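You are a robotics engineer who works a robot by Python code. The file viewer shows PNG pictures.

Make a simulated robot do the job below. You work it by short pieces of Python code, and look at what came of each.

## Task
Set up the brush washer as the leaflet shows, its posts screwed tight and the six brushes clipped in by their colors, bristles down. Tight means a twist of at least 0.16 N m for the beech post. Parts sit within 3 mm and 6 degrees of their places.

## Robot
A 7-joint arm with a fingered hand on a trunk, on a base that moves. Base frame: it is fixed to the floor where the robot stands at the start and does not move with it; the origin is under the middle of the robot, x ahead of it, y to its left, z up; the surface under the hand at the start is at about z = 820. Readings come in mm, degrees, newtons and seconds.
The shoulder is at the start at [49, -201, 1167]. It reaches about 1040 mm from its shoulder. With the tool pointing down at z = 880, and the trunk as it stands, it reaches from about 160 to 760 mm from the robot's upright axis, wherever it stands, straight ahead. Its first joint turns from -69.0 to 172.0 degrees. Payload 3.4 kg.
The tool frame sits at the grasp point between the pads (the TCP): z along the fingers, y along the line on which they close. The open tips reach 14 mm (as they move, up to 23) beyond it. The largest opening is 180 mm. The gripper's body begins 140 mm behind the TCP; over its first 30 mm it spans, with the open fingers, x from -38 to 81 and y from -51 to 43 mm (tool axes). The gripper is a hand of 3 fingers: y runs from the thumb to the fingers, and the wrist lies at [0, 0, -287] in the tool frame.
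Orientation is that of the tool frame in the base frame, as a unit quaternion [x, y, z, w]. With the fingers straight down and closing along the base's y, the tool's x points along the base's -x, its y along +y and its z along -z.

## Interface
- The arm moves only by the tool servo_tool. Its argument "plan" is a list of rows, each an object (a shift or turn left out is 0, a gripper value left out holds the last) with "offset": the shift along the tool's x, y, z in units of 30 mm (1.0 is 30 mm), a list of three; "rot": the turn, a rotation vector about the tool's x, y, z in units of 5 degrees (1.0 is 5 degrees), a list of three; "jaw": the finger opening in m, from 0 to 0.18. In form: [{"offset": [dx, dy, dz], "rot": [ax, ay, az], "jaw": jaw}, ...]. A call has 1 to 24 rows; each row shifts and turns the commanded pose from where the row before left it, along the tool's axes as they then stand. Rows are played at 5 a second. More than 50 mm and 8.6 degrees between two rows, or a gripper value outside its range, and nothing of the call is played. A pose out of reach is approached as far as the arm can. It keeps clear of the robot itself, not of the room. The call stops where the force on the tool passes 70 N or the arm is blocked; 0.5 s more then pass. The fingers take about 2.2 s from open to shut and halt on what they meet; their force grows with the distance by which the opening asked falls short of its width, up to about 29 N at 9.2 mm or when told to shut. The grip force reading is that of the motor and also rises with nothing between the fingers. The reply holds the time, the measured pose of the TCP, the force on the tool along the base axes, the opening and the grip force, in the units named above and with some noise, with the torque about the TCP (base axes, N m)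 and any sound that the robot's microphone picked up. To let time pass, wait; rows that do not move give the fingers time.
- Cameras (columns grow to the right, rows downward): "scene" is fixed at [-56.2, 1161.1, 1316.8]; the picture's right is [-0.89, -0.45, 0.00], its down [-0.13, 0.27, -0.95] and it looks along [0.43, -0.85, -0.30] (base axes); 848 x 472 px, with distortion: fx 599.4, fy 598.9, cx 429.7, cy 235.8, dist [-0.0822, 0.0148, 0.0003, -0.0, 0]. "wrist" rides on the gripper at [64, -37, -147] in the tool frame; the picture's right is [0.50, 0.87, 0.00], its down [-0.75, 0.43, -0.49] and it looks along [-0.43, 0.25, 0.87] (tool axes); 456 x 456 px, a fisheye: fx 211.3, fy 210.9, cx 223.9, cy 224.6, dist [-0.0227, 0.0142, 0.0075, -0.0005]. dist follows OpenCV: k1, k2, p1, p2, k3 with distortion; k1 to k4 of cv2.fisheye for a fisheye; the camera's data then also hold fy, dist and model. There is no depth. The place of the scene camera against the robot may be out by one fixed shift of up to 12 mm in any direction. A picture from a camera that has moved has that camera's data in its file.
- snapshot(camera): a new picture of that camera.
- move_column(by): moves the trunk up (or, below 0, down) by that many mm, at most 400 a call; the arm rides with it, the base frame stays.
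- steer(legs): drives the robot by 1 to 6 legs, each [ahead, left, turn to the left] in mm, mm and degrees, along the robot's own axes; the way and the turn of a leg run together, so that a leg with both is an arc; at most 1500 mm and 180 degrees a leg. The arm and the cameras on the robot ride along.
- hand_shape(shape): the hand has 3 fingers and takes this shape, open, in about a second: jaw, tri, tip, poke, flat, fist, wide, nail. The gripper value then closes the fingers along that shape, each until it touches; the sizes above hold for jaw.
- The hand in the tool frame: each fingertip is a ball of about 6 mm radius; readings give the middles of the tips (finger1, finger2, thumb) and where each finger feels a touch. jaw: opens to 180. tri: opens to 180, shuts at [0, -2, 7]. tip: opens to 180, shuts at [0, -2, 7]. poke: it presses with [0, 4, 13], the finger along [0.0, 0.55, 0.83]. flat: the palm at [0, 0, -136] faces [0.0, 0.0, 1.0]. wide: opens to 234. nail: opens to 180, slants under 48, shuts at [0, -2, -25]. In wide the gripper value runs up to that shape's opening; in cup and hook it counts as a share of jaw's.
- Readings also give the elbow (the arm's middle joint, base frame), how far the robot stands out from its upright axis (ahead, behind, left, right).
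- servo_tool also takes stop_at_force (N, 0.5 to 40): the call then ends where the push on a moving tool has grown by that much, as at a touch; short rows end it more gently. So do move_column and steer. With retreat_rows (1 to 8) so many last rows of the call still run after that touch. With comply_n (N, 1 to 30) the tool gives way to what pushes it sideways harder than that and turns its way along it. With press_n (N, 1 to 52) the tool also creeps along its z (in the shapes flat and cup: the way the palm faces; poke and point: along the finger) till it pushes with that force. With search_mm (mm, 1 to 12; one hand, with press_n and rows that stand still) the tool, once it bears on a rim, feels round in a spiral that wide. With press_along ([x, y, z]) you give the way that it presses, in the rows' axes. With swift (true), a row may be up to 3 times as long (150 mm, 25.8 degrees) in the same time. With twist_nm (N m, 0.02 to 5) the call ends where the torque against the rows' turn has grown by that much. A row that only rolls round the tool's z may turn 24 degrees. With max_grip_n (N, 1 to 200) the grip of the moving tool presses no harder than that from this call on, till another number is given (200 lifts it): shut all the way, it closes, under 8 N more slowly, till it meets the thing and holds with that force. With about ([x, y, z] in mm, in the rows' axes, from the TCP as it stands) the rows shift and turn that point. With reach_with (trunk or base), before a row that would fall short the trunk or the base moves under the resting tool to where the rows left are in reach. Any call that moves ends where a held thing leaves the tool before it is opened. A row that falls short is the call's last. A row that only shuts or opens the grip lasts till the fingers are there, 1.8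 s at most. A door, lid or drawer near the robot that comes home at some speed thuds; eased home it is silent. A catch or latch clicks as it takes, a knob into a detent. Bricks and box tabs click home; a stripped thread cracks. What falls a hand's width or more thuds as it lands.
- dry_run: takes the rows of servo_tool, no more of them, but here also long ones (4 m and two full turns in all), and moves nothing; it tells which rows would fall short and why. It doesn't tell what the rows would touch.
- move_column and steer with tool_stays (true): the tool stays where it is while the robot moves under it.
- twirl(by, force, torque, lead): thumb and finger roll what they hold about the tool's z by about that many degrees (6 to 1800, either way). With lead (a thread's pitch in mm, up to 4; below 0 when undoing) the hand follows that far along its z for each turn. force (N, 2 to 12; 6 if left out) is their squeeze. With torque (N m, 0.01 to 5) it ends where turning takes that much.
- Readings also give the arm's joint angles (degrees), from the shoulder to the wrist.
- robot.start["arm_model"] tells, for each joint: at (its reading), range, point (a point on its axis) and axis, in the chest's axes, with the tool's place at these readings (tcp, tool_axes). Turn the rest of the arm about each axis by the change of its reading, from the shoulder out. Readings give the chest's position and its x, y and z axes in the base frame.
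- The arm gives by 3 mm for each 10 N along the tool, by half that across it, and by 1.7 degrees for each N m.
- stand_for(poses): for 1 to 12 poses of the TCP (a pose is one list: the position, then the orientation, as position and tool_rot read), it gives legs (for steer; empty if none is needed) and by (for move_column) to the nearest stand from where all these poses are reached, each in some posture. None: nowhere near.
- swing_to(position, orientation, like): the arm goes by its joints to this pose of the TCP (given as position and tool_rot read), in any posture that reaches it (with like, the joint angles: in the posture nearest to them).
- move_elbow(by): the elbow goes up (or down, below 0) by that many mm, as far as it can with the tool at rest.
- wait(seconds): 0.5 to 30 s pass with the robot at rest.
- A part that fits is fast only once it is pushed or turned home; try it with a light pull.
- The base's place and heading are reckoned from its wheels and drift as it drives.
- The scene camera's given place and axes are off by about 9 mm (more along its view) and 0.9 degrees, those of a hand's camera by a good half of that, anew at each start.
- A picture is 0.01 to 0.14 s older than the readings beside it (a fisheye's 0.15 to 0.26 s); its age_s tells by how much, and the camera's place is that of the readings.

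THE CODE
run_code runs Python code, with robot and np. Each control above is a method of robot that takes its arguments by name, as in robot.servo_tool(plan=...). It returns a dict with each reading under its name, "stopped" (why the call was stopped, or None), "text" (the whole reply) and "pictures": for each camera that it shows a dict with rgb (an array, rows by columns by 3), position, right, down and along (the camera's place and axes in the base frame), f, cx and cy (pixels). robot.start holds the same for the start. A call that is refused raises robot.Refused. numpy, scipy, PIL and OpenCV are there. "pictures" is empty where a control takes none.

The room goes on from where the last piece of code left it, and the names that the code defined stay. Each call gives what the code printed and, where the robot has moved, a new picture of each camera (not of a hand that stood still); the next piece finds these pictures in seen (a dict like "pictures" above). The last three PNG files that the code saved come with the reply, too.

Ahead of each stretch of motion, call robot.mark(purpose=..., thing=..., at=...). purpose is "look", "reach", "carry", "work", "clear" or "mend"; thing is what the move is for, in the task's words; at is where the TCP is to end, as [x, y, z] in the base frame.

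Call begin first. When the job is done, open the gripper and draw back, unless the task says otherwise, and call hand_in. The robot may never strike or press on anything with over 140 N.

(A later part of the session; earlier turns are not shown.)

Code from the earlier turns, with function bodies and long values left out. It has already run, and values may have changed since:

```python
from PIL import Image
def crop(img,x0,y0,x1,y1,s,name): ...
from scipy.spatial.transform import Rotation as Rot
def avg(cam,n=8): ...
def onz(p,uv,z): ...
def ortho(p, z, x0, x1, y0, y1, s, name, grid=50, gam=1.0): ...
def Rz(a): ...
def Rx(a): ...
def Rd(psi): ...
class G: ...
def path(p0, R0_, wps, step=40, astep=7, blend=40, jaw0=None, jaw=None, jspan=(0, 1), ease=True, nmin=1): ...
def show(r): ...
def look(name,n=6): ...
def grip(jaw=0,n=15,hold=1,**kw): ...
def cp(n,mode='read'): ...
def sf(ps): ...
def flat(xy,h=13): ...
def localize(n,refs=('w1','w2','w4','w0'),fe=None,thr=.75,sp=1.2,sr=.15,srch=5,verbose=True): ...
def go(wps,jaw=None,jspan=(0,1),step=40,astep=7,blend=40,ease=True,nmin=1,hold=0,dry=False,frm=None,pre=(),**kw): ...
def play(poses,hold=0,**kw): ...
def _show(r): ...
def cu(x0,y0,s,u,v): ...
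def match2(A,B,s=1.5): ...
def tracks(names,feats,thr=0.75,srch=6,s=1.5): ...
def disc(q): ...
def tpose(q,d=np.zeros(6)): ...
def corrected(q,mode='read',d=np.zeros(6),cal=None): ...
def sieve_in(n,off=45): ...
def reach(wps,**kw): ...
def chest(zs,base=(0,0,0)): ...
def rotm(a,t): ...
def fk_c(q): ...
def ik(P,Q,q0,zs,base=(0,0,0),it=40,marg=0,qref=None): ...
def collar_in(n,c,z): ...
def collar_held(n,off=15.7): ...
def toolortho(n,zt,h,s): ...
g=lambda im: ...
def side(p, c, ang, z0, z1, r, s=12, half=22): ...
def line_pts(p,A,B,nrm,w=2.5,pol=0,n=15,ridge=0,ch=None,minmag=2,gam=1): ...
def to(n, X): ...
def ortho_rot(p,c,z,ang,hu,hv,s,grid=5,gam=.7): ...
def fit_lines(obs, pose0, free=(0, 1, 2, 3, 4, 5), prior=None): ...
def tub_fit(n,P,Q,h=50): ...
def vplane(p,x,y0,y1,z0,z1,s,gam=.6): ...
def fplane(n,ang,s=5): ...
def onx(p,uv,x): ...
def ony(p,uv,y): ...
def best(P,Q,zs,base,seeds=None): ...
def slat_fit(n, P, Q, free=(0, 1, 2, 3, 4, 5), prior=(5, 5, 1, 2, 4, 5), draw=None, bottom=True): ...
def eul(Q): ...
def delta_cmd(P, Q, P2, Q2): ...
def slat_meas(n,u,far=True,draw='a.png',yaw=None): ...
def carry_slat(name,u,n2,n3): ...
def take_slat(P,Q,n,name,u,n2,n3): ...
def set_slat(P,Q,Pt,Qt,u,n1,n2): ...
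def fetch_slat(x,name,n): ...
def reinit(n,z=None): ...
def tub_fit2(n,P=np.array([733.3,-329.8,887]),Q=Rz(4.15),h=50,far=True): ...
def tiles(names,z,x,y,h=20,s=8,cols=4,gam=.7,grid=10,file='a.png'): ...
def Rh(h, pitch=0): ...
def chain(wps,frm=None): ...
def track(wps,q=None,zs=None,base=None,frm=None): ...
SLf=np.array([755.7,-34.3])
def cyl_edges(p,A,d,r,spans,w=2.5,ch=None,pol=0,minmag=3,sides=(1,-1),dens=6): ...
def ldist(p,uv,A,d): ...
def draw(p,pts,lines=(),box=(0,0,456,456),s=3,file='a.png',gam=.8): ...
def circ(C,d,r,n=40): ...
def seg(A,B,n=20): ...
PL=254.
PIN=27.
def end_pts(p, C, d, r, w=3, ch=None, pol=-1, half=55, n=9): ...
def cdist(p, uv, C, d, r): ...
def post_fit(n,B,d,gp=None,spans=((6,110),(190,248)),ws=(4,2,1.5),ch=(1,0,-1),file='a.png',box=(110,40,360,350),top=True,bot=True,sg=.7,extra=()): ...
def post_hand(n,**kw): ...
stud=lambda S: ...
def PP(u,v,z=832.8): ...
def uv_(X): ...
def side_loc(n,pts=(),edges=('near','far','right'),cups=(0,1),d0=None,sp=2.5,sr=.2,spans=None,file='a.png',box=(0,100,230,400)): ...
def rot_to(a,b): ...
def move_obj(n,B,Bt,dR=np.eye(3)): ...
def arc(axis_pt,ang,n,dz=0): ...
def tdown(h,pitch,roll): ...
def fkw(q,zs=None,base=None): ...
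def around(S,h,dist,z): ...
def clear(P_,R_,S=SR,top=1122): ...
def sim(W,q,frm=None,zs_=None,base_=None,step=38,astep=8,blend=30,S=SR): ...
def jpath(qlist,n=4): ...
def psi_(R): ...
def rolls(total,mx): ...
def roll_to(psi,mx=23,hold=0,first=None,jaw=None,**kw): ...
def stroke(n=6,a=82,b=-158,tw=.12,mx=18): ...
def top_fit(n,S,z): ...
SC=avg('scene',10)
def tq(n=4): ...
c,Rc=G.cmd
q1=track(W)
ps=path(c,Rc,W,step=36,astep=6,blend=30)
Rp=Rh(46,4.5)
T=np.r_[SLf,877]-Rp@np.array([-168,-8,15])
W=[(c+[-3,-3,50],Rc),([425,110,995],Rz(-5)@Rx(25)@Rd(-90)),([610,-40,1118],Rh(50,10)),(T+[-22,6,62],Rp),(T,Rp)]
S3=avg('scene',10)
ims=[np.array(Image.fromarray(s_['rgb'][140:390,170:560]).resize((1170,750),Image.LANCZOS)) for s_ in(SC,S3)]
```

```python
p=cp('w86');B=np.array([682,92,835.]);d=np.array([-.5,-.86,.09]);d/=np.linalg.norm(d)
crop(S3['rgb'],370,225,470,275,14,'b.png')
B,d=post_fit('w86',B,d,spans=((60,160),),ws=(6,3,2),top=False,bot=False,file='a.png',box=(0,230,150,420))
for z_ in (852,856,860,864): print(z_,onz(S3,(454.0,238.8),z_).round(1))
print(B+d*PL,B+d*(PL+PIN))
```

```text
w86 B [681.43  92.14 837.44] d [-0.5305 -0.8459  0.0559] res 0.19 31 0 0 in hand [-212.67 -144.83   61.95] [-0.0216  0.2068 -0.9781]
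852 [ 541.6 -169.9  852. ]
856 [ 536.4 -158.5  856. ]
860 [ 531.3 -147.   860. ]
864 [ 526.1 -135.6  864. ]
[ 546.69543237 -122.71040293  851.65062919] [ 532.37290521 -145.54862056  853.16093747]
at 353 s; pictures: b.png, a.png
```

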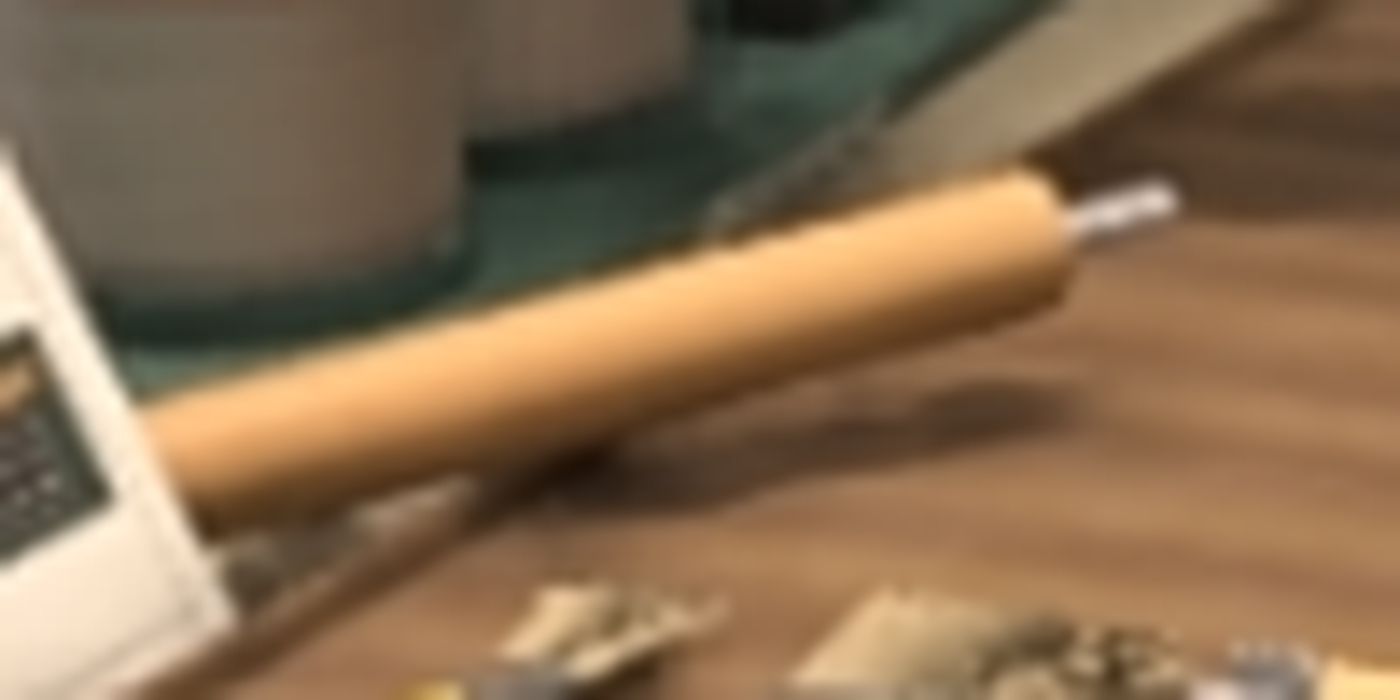

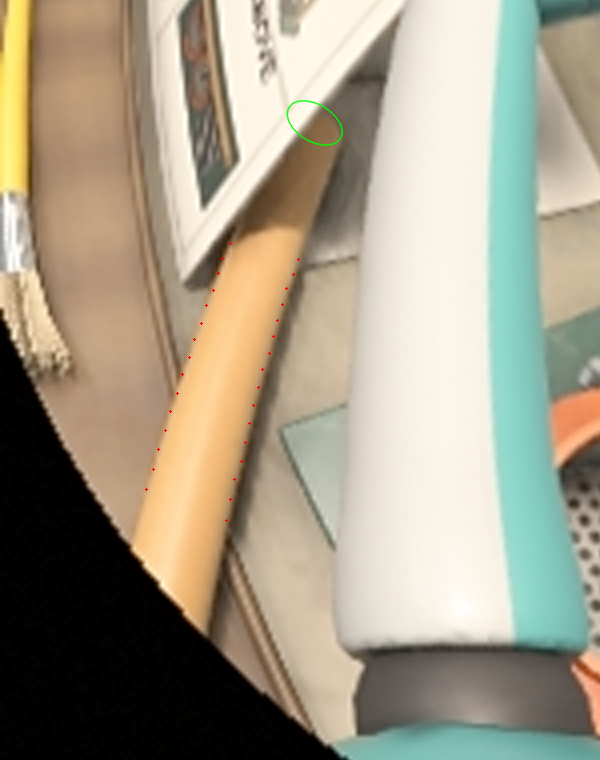

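```python
def Rgrip(d,lean=0):
    x=np.array(d,float);x/=np.linalg.norm(x);z=np.array([0,0,-1.]);z=z-x*(z@x);z/=np.linalg.norm(z);return np.array([x,np.cross(z,x),z]).T@Rx(lean)
base=tuple(G.last['robot x, y, heading']);zs=G.last['chest position'][2];q=np.array(G.last['joint angles']);c,Rc=G.cmd
d=np.array([-.5305,-.846,.08]);Rg=Rgrip(d);X=np.array([680,90,835.5])+155*d/np.linalg.norm(d);Tg=X-Rg@[0,-6.5,7];print(X,Tg)
for W in [[([690,-75,1050],tdown(50,30,-45)),([615,-60,990],tdown(55,70,-125)),(Tg+[0,0,45],Rg)],[([690,-75,1040],tdown(55,35,-60)),([615,-55,960],Rd(0)),(Tg+[0,0,45],Rg)]]:
    ps,qs,me=sim(W,q,zs_=zs,base_=base);print(me,len(ps),reach(W));print(qs[::3].round(),qs[-1].round())
    print([round(np.degrees(Rot.from_matrix(a.T@b).magnitude())) for a,b in zip([Rc]+[w[1] for w in W[:-1]],[w[1] for w in W])])
```

```text
[597.917913   -40.8981067  847.87807156] [592.70802847 -36.97132748 854.85571501]
0.21795763016390654 28 True
[[ 36.  54. -38.  87. 139. -28.  11.]
 [ 40.  59. -43.  90. 130. -33.   7.]
 [ 46.  66. -50.  98. 114. -35.   7.]
 [ 50.  66. -53. 100. 107. -45.  -4.]
 [ 54.  63. -54.  99. 102. -57. -19.]
 [ 58.  61. -58. 102.  94. -66. -31.]
 [ 61.  59. -63. 107.  84. -73. -41.]
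 [ 63.  55. -67. 105.  80. -80. -58.]
 [ 65.  48. -73. 101.  77. -87. -76.]
 [ 67.  43. -79.  99.  73. -91. -91.]] [ 67.  42. -80.  99.  72. -91. -93.]
[52, 92, 63]
0.18668131321163803 28 True
[[ 36.  54. -38.  87. 139. -28.  11.]
 [ 39.  56. -40.  86. 131. -38.   3.]
 [ 44.  60. -44.  90. 120. -44.  -4.]
 [ 48.  63. -49.  96. 107. -48. -10.]
 [ 56.  59. -53.  95.  99. -64. -20.]
 [ 62.  54. -59.  94.  91. -78. -28.]
 [ 67.  48. -67.  97.  81. -88. -36.]
 [ 68.  45. -74.  99.  75. -93. -49.]
 [ 68.  44. -77.  98.  74. -92. -71.]
 [ 68.  43. -81.  98.  73. -91. -90.]] [ 67.  43. -81.  99.  73. -90. -93.]
[70, 83, 58]
at 353 s; pictures: scene, wrist
```

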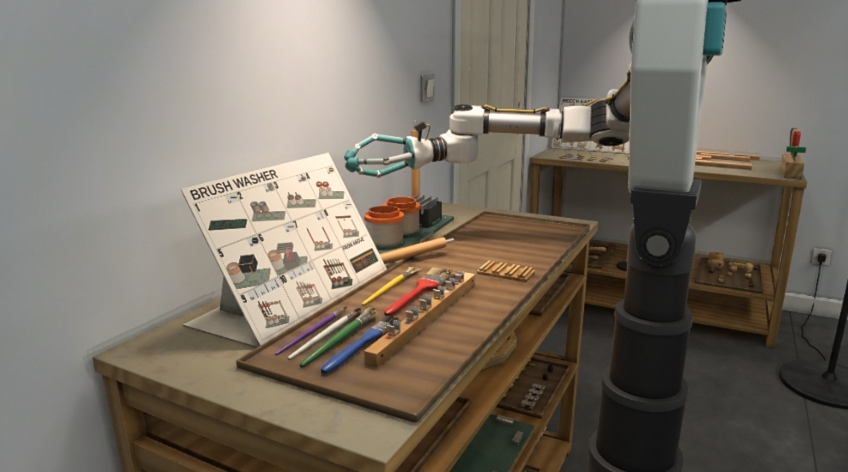

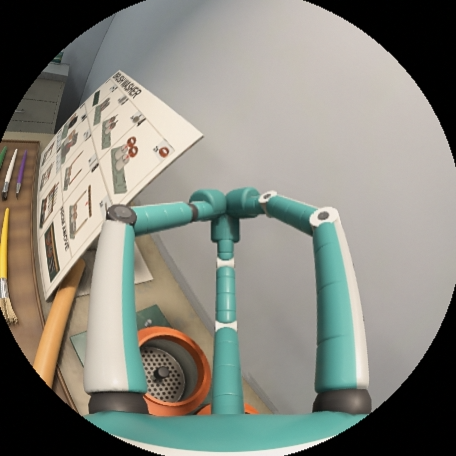

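```python
W=[([690,-75,1050],tdown(50,30,-45)),([615,-60,990],tdown(55,70,-125)),(Tg+[0,0,42],Rg)]
robot.mark(purpose='mend',thing='second beech post',at=Tg.tolist())
r=robot.hand_shape(shape='tri');show(r);G.jaw=.18
r=go(W,jaw=50,jspan=(0,.55),step=38,astep=8,blend=30,hold=1)
look('w87',6);localize('w87')
B,d=post_fit('w87',[680,90,835.5],d,spans=((65,105),(190,248)),ws=(6,3,1.5),bot=False,file='a.png',box=(90,40,360,380))
```

```text
t 353.9 p [ 754.8  -43.3 1053.9] z [ 0.692  0.718 -0.078] y [ 0.72  -0.694  0.005] F [-0.5, -0.9, 0.0] T [-0.01, -0.02, -0.01] open 178.6 gf 0.1 stop None
   q [35.9, 54.4, -38.1, 87.0, 139.2, -28.2, 11.0] tips [[83.3, 48.3, 6.9], [-81.5, 48.2, 7.1], [0.6, -95.5, 7.1]] {}
t 360.5 p [594.3 -35.3 896.5] z [-0.042 -0.064 -0.997] y [-0.846  0.533  0.001] F [0.1, 0.7, 0.3] T [0.02, 0.03, 0.0] open 49.8 gf 0.0 stop None
   q [66.5, 42.4, -79.7, 99.5, 71.3, -91.4, -91.8] tips [[26.3, 15.5, 6.9], [-27.0, 16.2, 6.8], [-0.5, -31.7, 7.7]] {}
   err [ 1.6  1.7 -0.4] [ 0.19 -0.03 -0.12]
w87 [592.3 -36.2 897.1]
too few 0
w87 B [681.66  86.83 835.78] d [-0.5225 -0.8498  0.0698] res 0.1 30 0 9 in hand [-155.08   -9.01   49.04] [ 0.9999 -0.011   0.0077]
at 361 s; pictures: scene, wrist, a.png
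```

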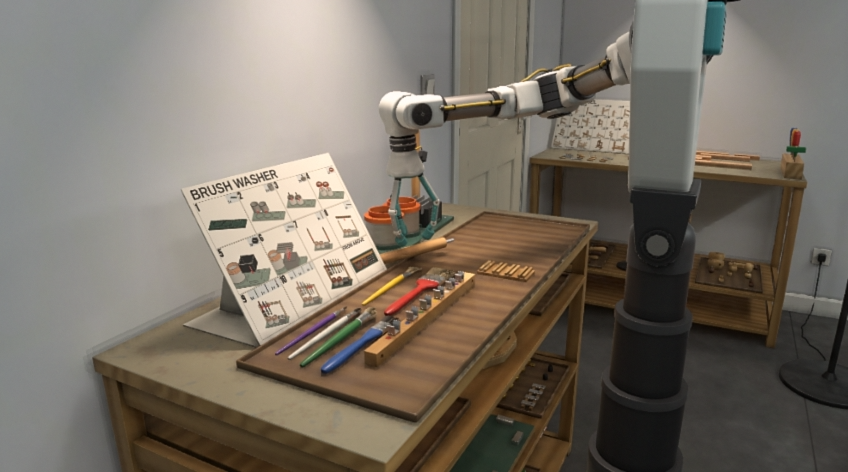

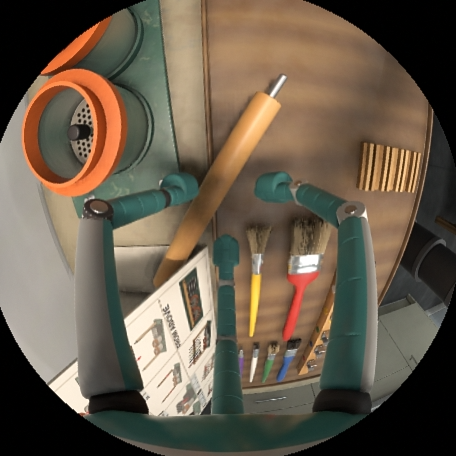

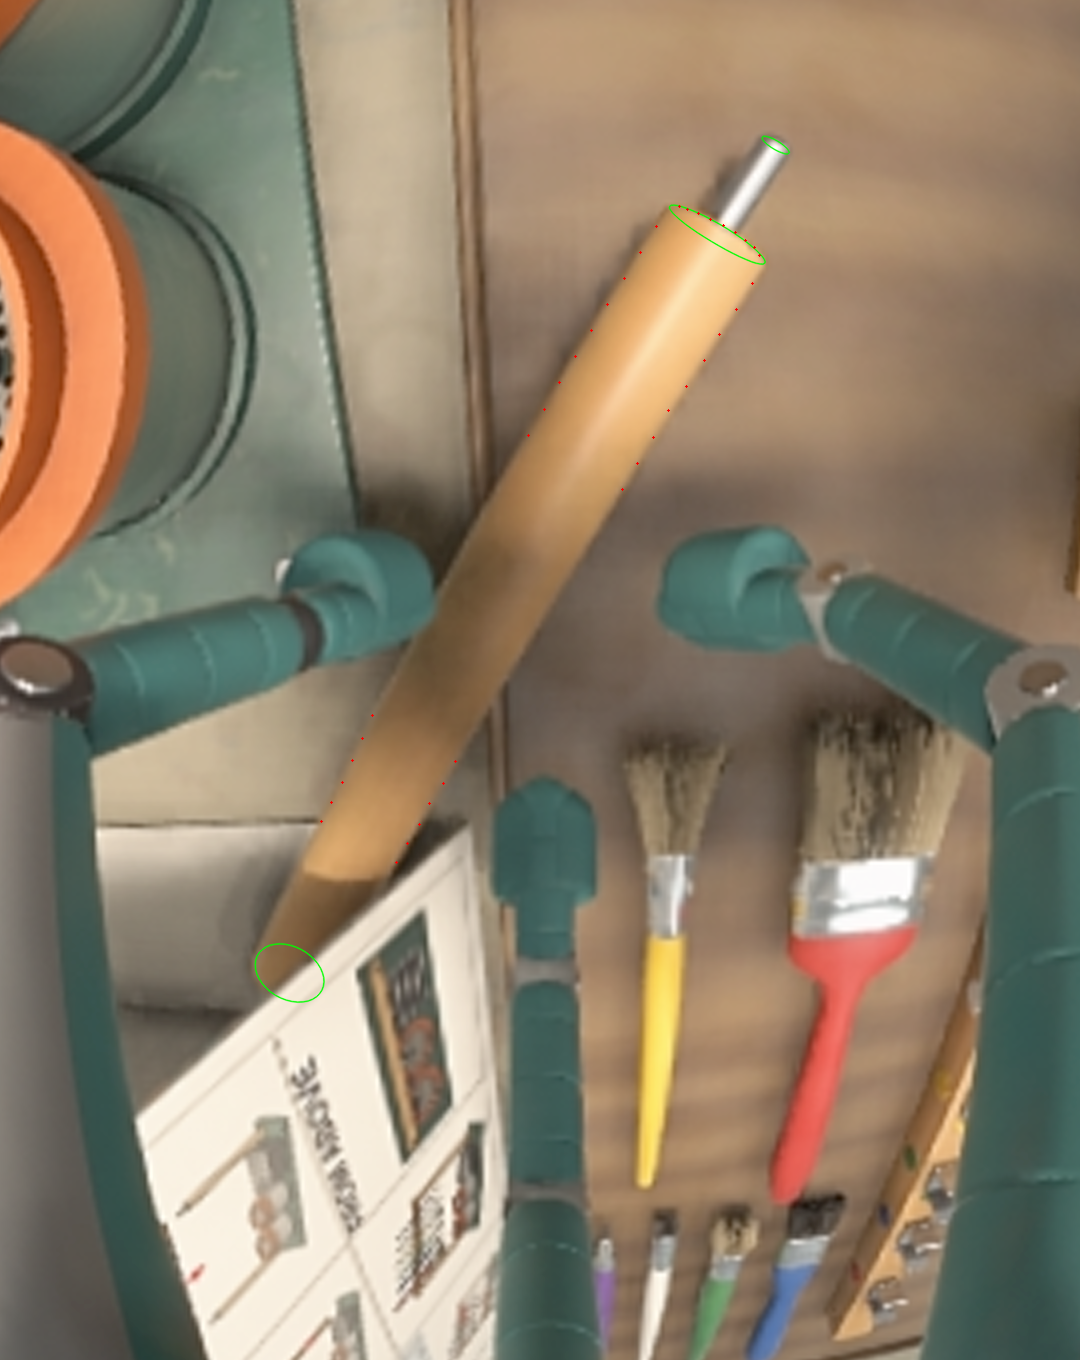

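```python
Rg=Rgrip(d);X=B+157*d;Tg=X-Rg@[0,-7.5,8];t=to('w87',Tg);print(Tg,t)
r=go([(t+[0,0,14],Rg),(t,Rg)],step=7,blend=0,stop_at_force=4)
look('w88',4)
B,d=post_fit('w88',B,d,spans=((65,105),(190,248)),ws=(3,1.5),bot=False,file='a.png',box=(90,40,360,380))
q=cp('w88');print(q['R'].T@(B+157*d-q['P']))
```

```text
[593.52842878 -42.17272989 854.70980431] [592.5791     -43.18052108 854.87037603]
t 362.8 p [593.8 -42.8 855.3] z [-0.036 -0.059 -0.998] y [-0.85   0.527 -0.001] F [-0.1, -0.1, -0.4] T [-0.01, 0.04, 0.04] open 49.8 gf 0.0 stop None
   q [63.3, 42.2, -80.9, 96.9, 68.4, -87.2, -94.0] tips [[26.3, 15.5, 6.9], [-27.0, 16.2, 6.8], [-0.5, -31.7, 7.7]] {}
   err [1.2 0.4 0.4] [ 0.02 -0.05 -0.2 ]
w88 [592.  -42.6 856.4]
w88 B [681.76  85.55 834.76] d [-0.5286 -0.8457  0.0728] res 0.08 30 0 9 in hand [-156.86   -7.71   10.05] [ 1.      0.0047 -0.003 ]
[ 0.13671167 -6.96489418  9.57697575]
at 363 s; pictures: scene, wrist, a.png
```

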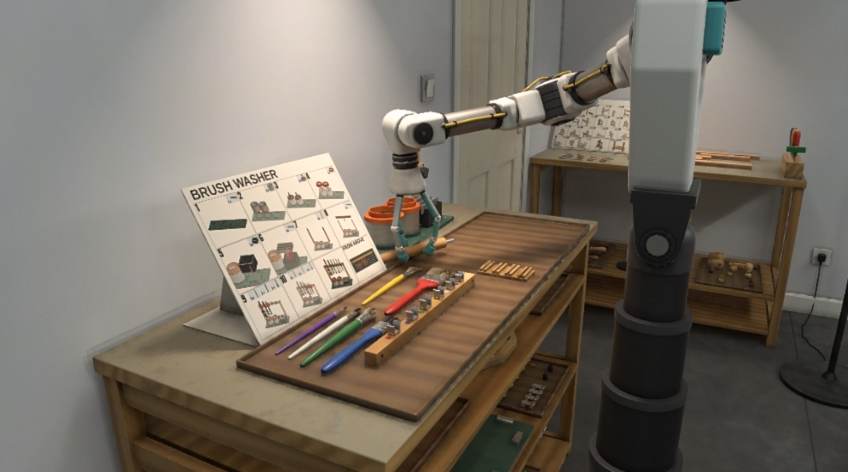

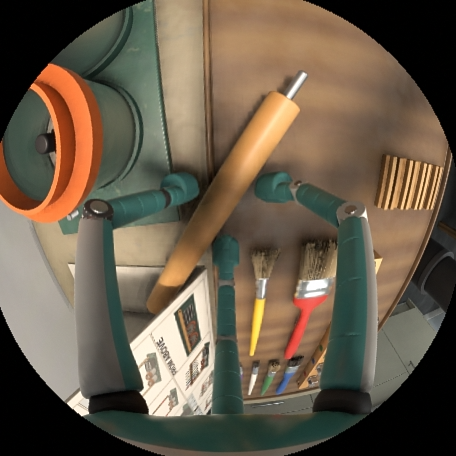

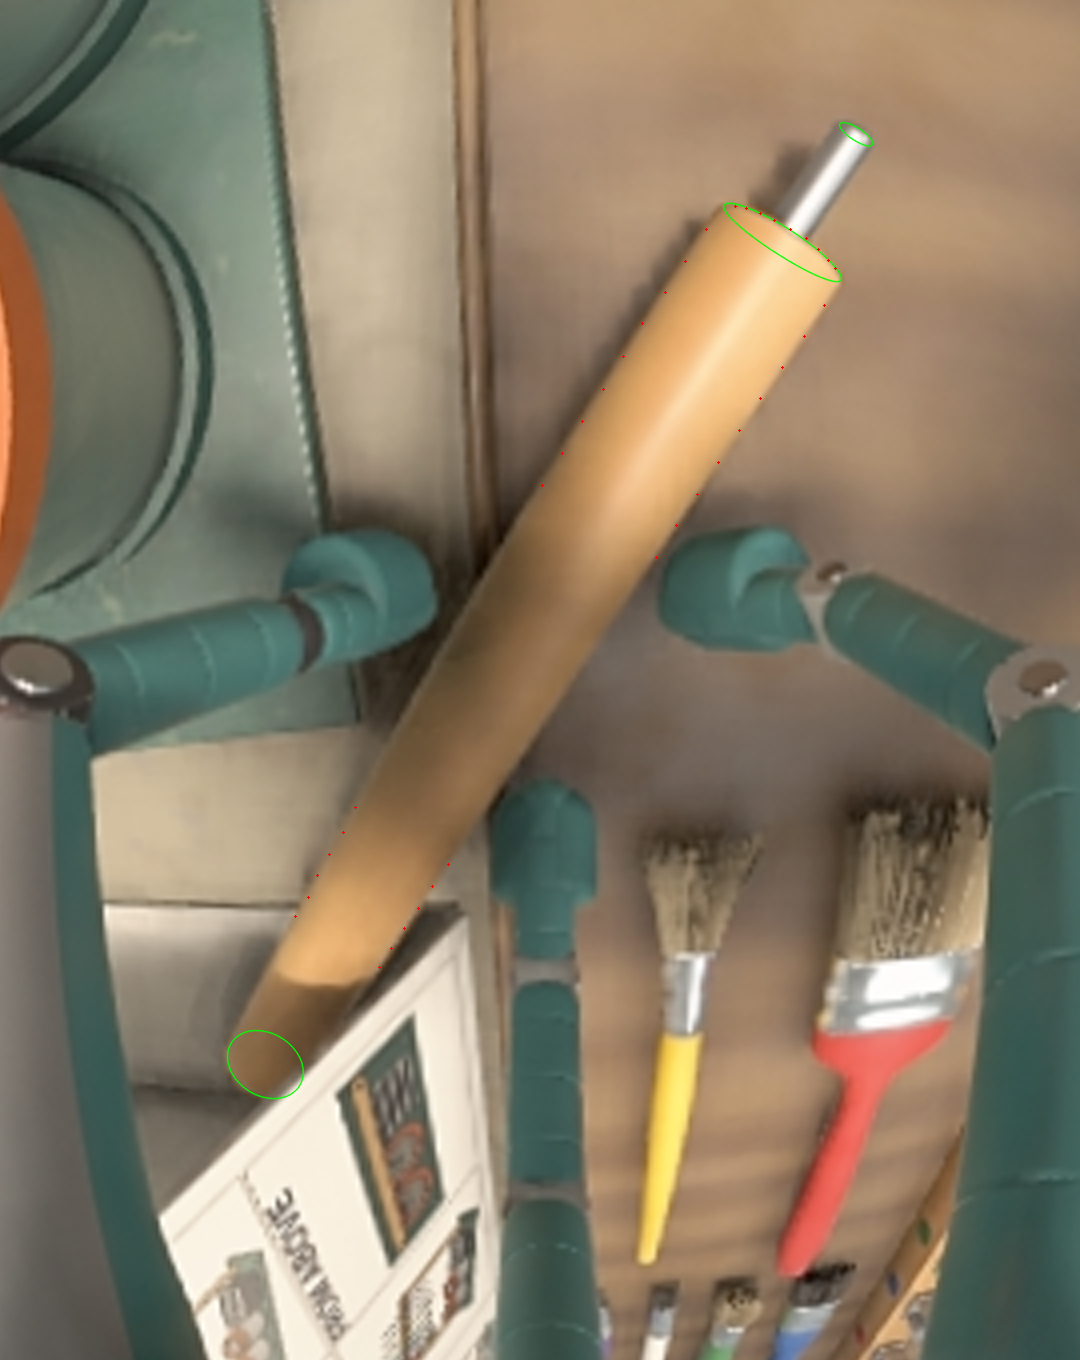

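```python
r=grip(18,14)
look('w89',4)
B,d=post_fit('w89',B,d,spans=((65,105),(190,248)),ws=(4,2,1.5),bot=False,file='a.png',box=(90,40,360,380))
q=cp('w89');print(q['R'].T@(B+157*d-q['P']))
```

```text
t 364.4 p [593.6 -41.7 855.3] z [-0.036 -0.059 -0.998] y [-0.849  0.528 -0.001] F [-0.1, -0.3, -0.1] T [-0.02, -0.02, 0.03] open 27.9 gf 13.7 stop None
   q [63.3, 42.1, -81.0, 96.8, 68.4, -87.2, -93.9] tips [[6.9, 8.9, 3.7], [-6.8, 8.4, 3.3], [0.2, -22.9, 6.6]] {'mean force': [-0.01, 0.02, 0.09], 'touch': [[6.6, 6.1, 4.1], [-6.3, 4.8, 5.0], [-0.8, -19.7, 6.8]]}
w89 [593.8 -41.2 855.6]
w89 B [682.16  87.16 835.66] d [-0.5277 -0.8458  0.0787] res 0.09 30 0 9 in hand [-156.89   -6.93    8.72] [ 1.      0.0027 -0.0087]
[ 0.10460616 -6.50060758  7.34724661]
at 364 s; pictures: scene, wrist, a.png
```

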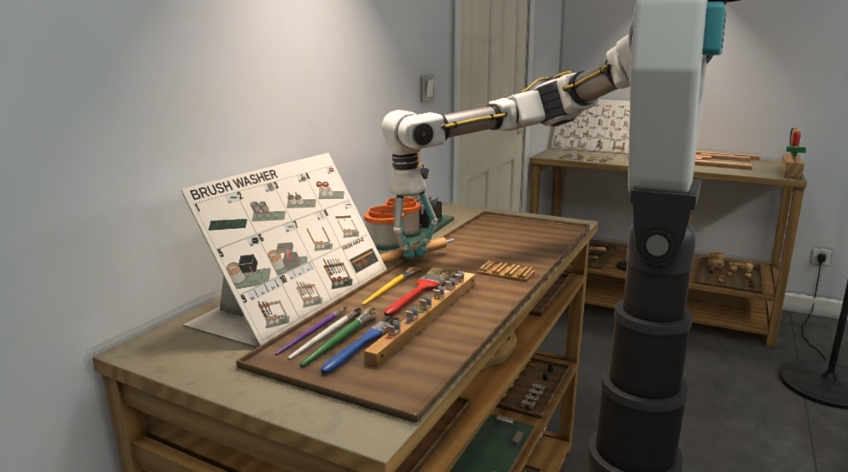

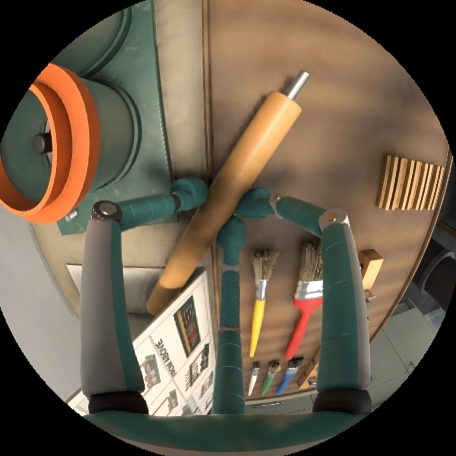

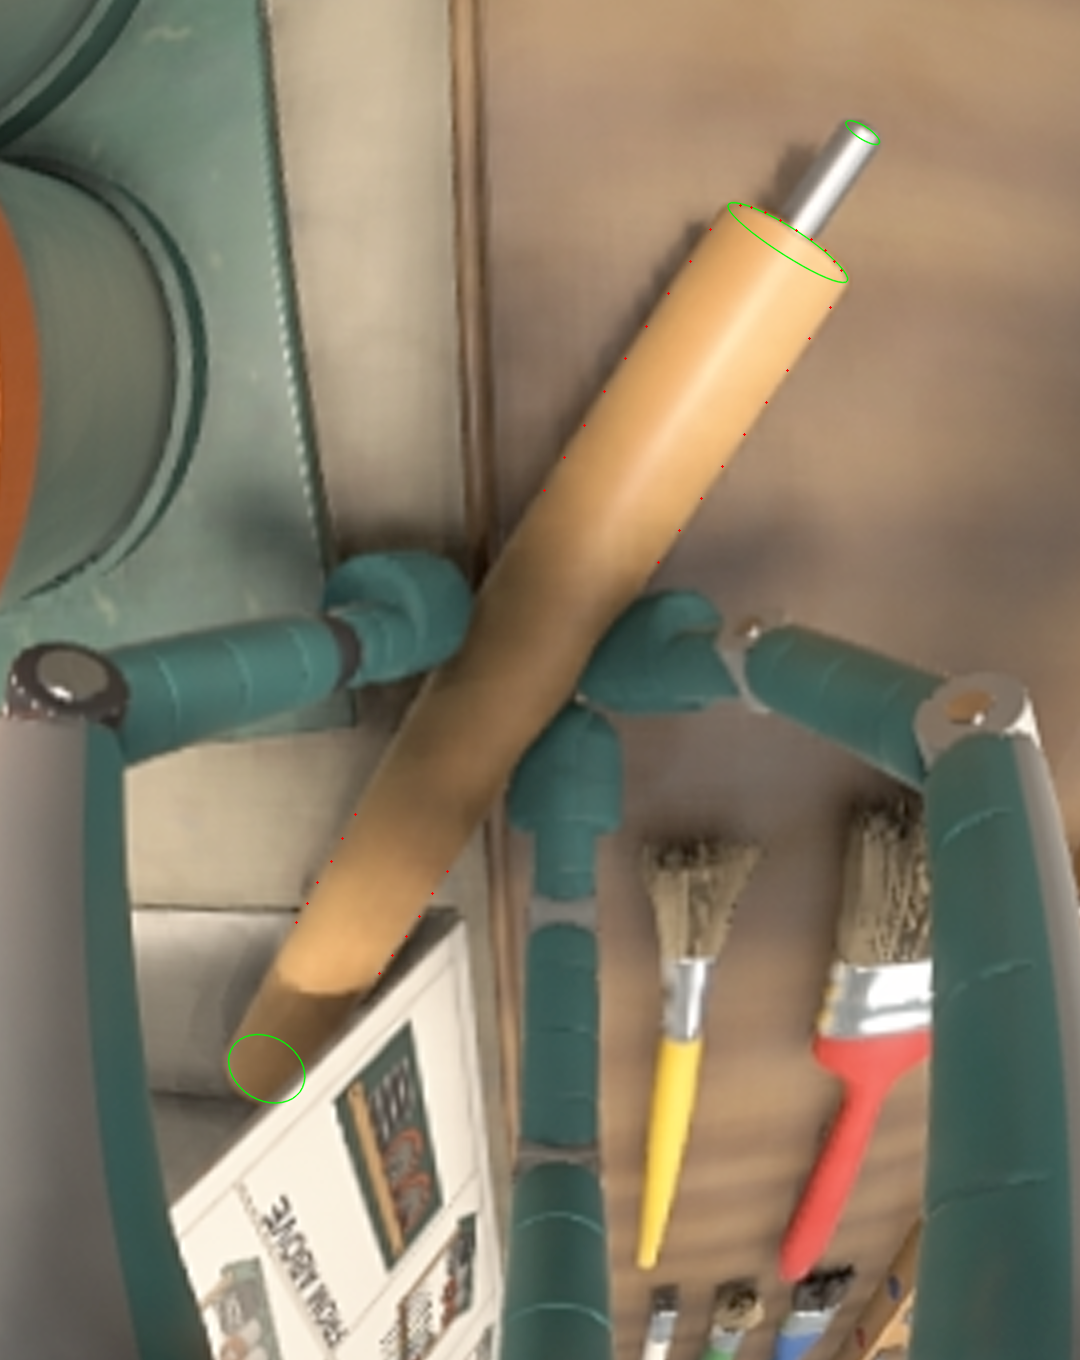

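```python
G.hB=np.array([-156.89,-6.93,8.72]);G.hd=np.array([1,.0027,-.0087])
c,Rc=G.cmd
W=[(c+d*12+[3,-2,6],Rc),(c+d*68+[6,-4,11],Rc),(c+d*105+[0,0,38],Rd(54))]
if reach(W):
    robot.mark(purpose='mend',thing='second beech post',at=W[-1][0].tolist())
    r=go(W,step=15,blend=10,hold=1)
    look('w90',4);B,d=post_hand('w90',spans=((6,105),(190,248)),ws=(6,3,1.5),box=(90,40,360,380))
    print(G.hB+157*G.hd)
```

```text
t 367.1 p [ 536.6 -130.6  900.3] z [ 0.001  0.003 -1.   ] y [-0.81   0.586  0.001] F [0.1, -0.5, -1.2] T [-0.02, 0.01, 0.01] open 27.6 gf 13.8 stop None
   q [62.5, 60.8, -77.4, 111.9, 72.9, -84.0, -93.7] tips [[5.5, 9.1, 3.3], [-5.4, 9.2, 3.6], [0.2, -22.9, 6.6]] {'touch': [[6.5, 6.2, 3.3], [-4.7, 6.5, 5.4], [0.1, -18.6, 7.6]]}
   err [-0.6  1.4 -0.8] [ 0.15 -0.05  0.1 ]
w90 [ 536.7 -130.8  901.3]
w90 B [633.42  -7.21 881.65] d [-0.5806 -0.8099  0.0836] res 0.18 50 9 9 in hand [-156.71   -5.65   19.29] [ 0.9964 -0.004  -0.0852]
[-0.28613636 -6.27240233  5.91120428]
at 367 s; pictures: scene, wrist, a.png
```

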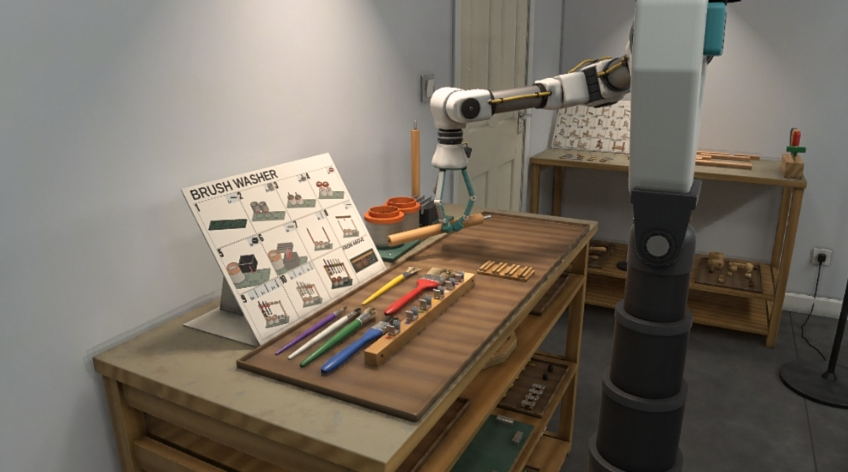

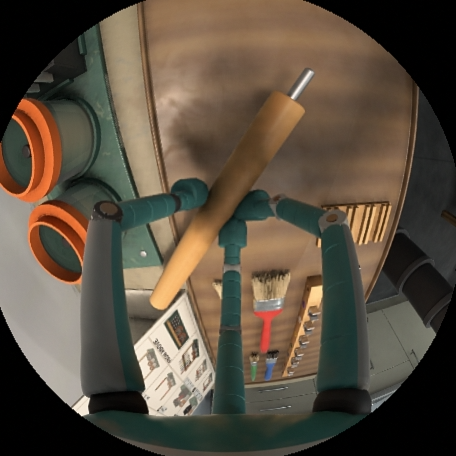

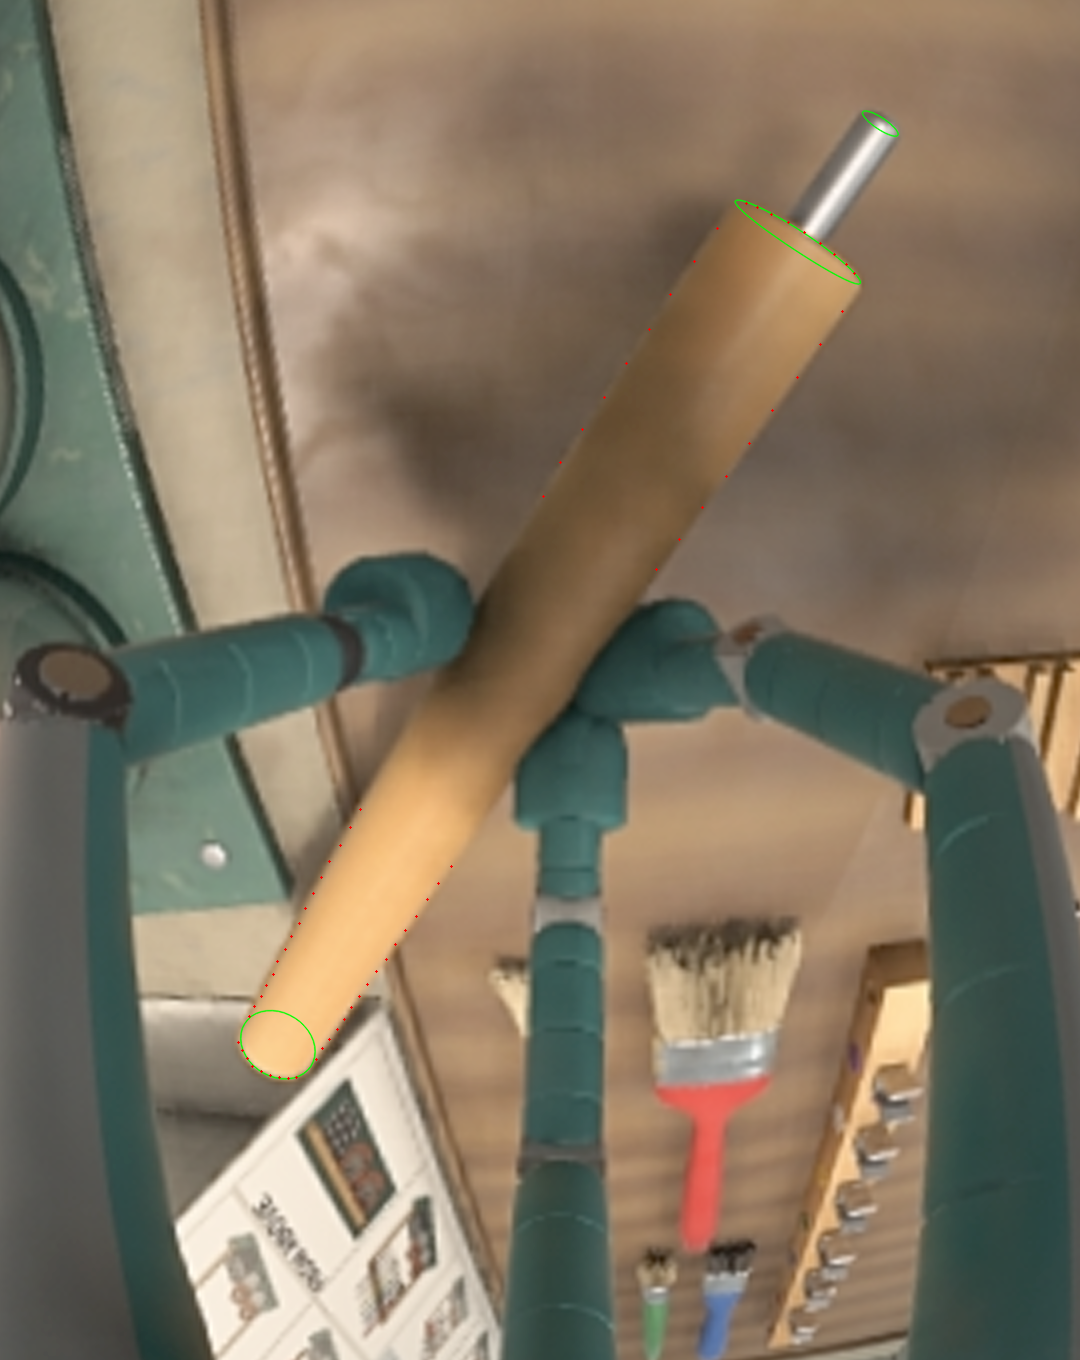

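```python
base=tuple(G.last['robot x, y, heading']);zs=G.last['chest position'][2];q=np.array(G.last['joint angles']);c,Rc=G.cmd
Rp=Rh(44,5);T=np.r_[SLf,877]-Rp@np.array([-156.5,-6,20])
W=[([505,-140,950],Rh(205,90)),([490,-125,985],Rh(140,85)),([530,-80,1025],Rh(85,52)),([600,-45,1085],Rh(52,12))]
W2=[(T+[-22,8,62],Rp),(T,Rp)]
ps,qs,me=sim(W+W2,q,zs_=zs,base_=base,astep=7);print(me,len(ps),reach(W+W2))
for a,qq in list(zip(ps,qs[1:]))[::3]: print(a[0].round(),(a[0]+a[1]@[-157,-6,20]).round(),(a[0]+a[1]@[124,-7,-4]).round(),qq.round())
```

```text
0.2472495505012975 37 True
[ 533. -133.  908.] [638. -16. 888.] [ 459. -233.  912.] [ 62.  61. -77. 112.  74. -84. -91.]
[ 510. -139.  942.] [650. -67. 922.] [ 406. -206.  946.] [ 63.  65. -74. 118.  76. -87. -69.]
[ 501. -136.  959.] [ 657. -118.  935.] [ 380. -162.  965.] [ 64.  66. -72. 119.  79. -90. -48.]
[ 497. -132.  970.] [ 648. -169.  942.] [ 374. -113.  980.] [ 64.  66. -71. 119.  82. -91. -27.]
[ 492. -127.  981.] [ 619. -215.  949.] [384. -67. 995.] [ 64.  66. -69. 119.  84. -92.  -6.]
[ 498. -116.  993.] [ 589. -235.  942.] [ 416.  -27. 1022.] [ 64.  67. -66. 115.  92. -90.   7.]
[ 511. -101. 1006.] [ 559. -230.  927.] [4.620e+02 1.000e+00 1.057e+03] [ 63.  68. -63. 110. 102. -84.  17.]
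[ 524.  -86. 1019.] [ 527. -206.  916.] [ 510.   14. 1091.] [ 61.  71. -61. 108. 110. -75.  28.]
[ 546.  -72. 1039.] [ 525. -162.  910.] [ 553.   10. 1132.] [ 55.  76. -59. 109. 119. -59.  31.]
[ 574.  -58. 1063.] [ 552. -106.  913.] [ 586.   -6. 1175.] [ 48.  80. -57. 111. 135. -39.  23.]
[ 612.  -44. 1085.] [600. -51. 928.] [ 620.  -23. 1208.] [ 39.  79. -51. 109. 158. -23.   6.]
[ 719.  -36. 1093.] [718. -29. 935.] [ 720.  -25. 1217.] [ 44.  65. -52.  97. 152. -19.   8.]
[ 755.  -43. 1035.] [756. -34. 877.] [ 755.  -33. 1159.] [ 40.  55. -47.  83. 152. -26.   1.]
at 367 s; pictures: scene, wrist
```

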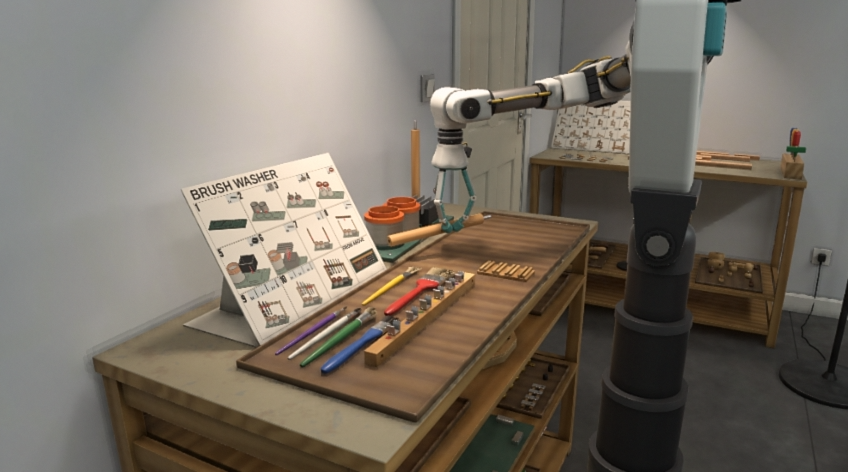

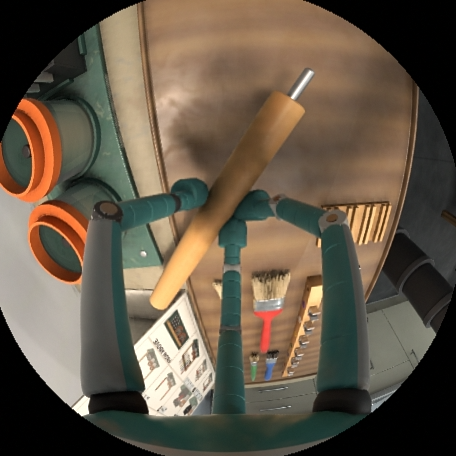

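```python
W=[([472,-140,945],Rh(205,90)),([470,-125,985],Rh(140,85)),([520,-80,1025],Rh(85,52)),([590,-45,1088],Rh(52,10))]
if reach(W+W2):
    robot.mark(purpose='carry',thing='second beech post',at=(T-[0,0,39]).tolist())
    r=go(W,step=32,astep=7.5,blend=30)
    look('w91',3);B,d=post_hand('w91',spans=((6,105),(190,248)),ws=(8,4,2,1.5),box=(90,40,360,380))
    print(G.hB+157*G.hd)
```

```text
t 374.1 p [ 591.   -44.  1087.8] z [ 0.606  0.776 -0.174] y [ 0.789 -0.615  0.003] F [-0.3, -1.0, -1.7] T [0.0, -0.01, -0.01] open 26.8 gf 14.4 stop None
   q [30.0, 81.6, -43.5, 112.6, 164.0, -23.1, -0.6] tips [[4.1, 9.4, 2.1], [-5.9, 9.7, 3.9], [0.2, -21.4, 6.9]] {'touch': [[4.3, 7.1, 3.7], [-3.9, 6.4, 4.4], [-0.3, -19.0, 6.1]]}
   err [ 1.   1.  -0.2] [-0.11 -0.12  0.05]
w91 [ 591.1  -45.8 1088.5]
w91 B [582.7  -45.25 929.86] d [0.0382 0.0546 0.9978] res 0.19 40 9 9 in hand [-156.74   -6.38   22.23] [ 9.941e-01 -6.000e-04 -1.088e-01]
[-0.66861082 -6.47964114  5.14394471]
at 374 s; pictures: scene, wrist, a.png
```

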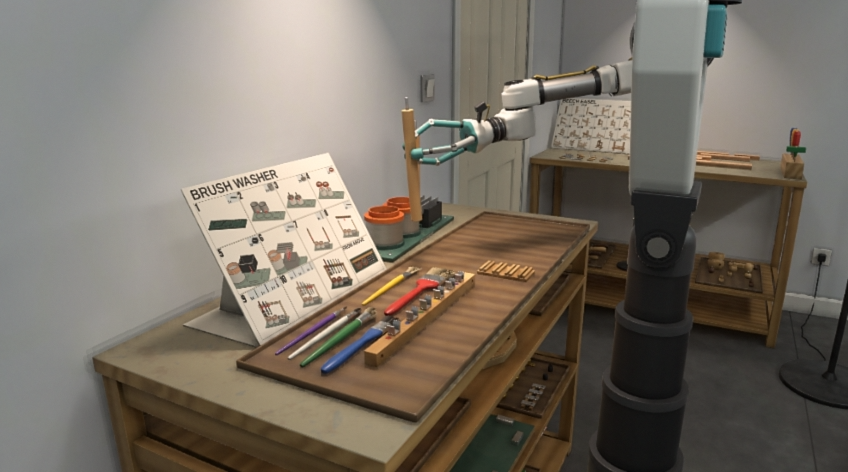

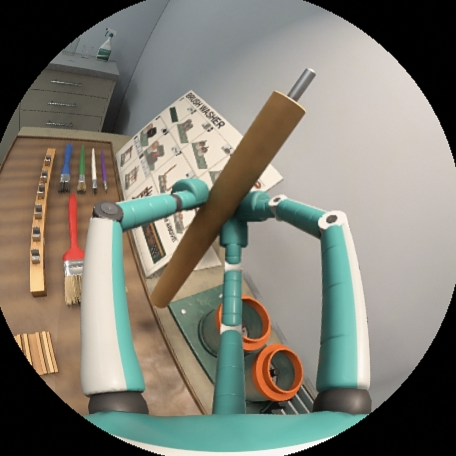

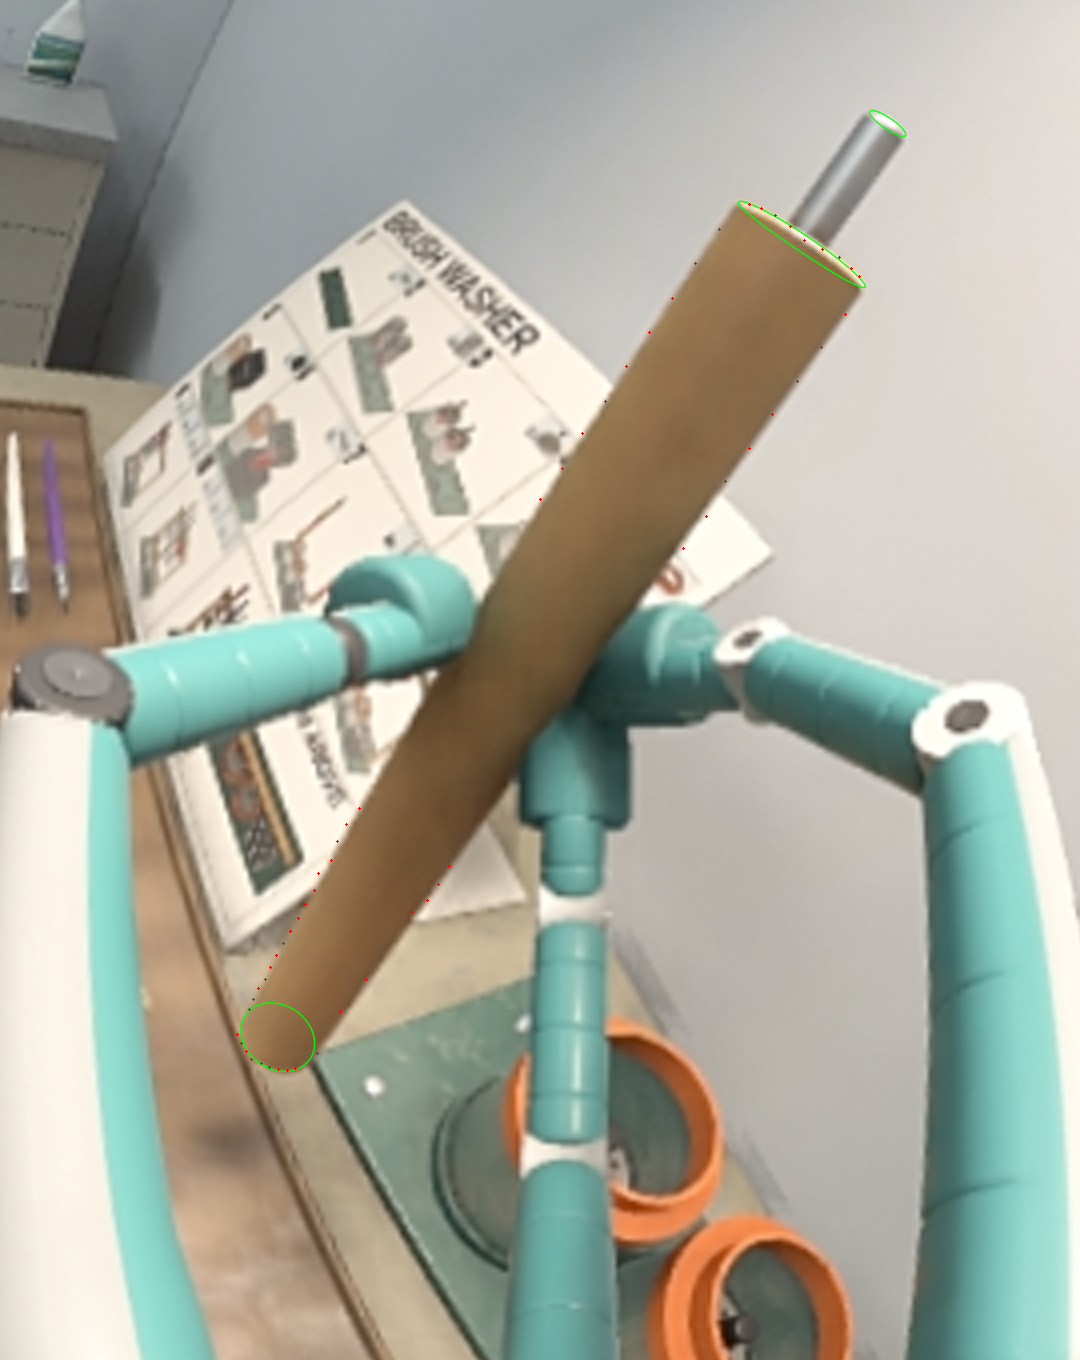

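```python
Rp=Rh(42,6.3);T=np.r_[SLf,878]-Rp@G.hB
W2=[(T+[-22,8,58],Rp),(T,Rp)]
if reach(W2+[(T-[0,0,42],None)]):
    r=go(W2,step=30,astep=5,blend=22,hold=1)
    look('w92',6);side_loc('w92',d0=[-1,2,1,0,0,0],edges=('left','far'),spans={'far':(.9,1),'left':(.75,1)},cups=(0,),file='b.png',box=(0,200,260,430))
    B,d=post_hand('w92',spans=((6,105),(190,248)),ws=(4,2,1.5),box=(90,40,360,380),file=None)
    tiles(['w92'],846.6,755,-34,h=30,s=12,cols=1,grid=5,gam=.7)
```

```text
t 377.3 p [ 755.8  -41.8 1037.9] z [ 0.744  0.66  -0.106] y [ 0.664 -0.748  0.001] F [0.5, -0.7, -1.3] T [-0.03, 0.02, 0.01] open 26.8 gf 14.5 stop None
   q [34.7, 55.4, -40.6, 91.3, 134.1, -19.9, 16.5] tips [[4.1, 9.4, 2.1], [-4.8, 10.1, 3.2], [0.2, -21.4, 6.9]] {'touch': [[3.5, 6.1, 4.3], [-3.2, 7.2, 4.1], [0.6, -18.8, 7.0]]}
   err [-0.5  0.5  1.7] [ 0.12 -0.18 -0.43]
w92 [ 757.7  -44.7 1037.2]
w92 D [-0.35  1.28 -0.46  0.02  0.   -0.01] 0 22 med 0.81 pts []
w92 B [754.64 -35.58 878.87] d [0.0131 0.0162 0.9998] res 0.1 49 9 9 in hand [-156.94   -5.73   19.7 ] [ 0.9963 -0.0021 -0.0864]
at 377 s; pictures: scene, wrist, b.png, a.png
```

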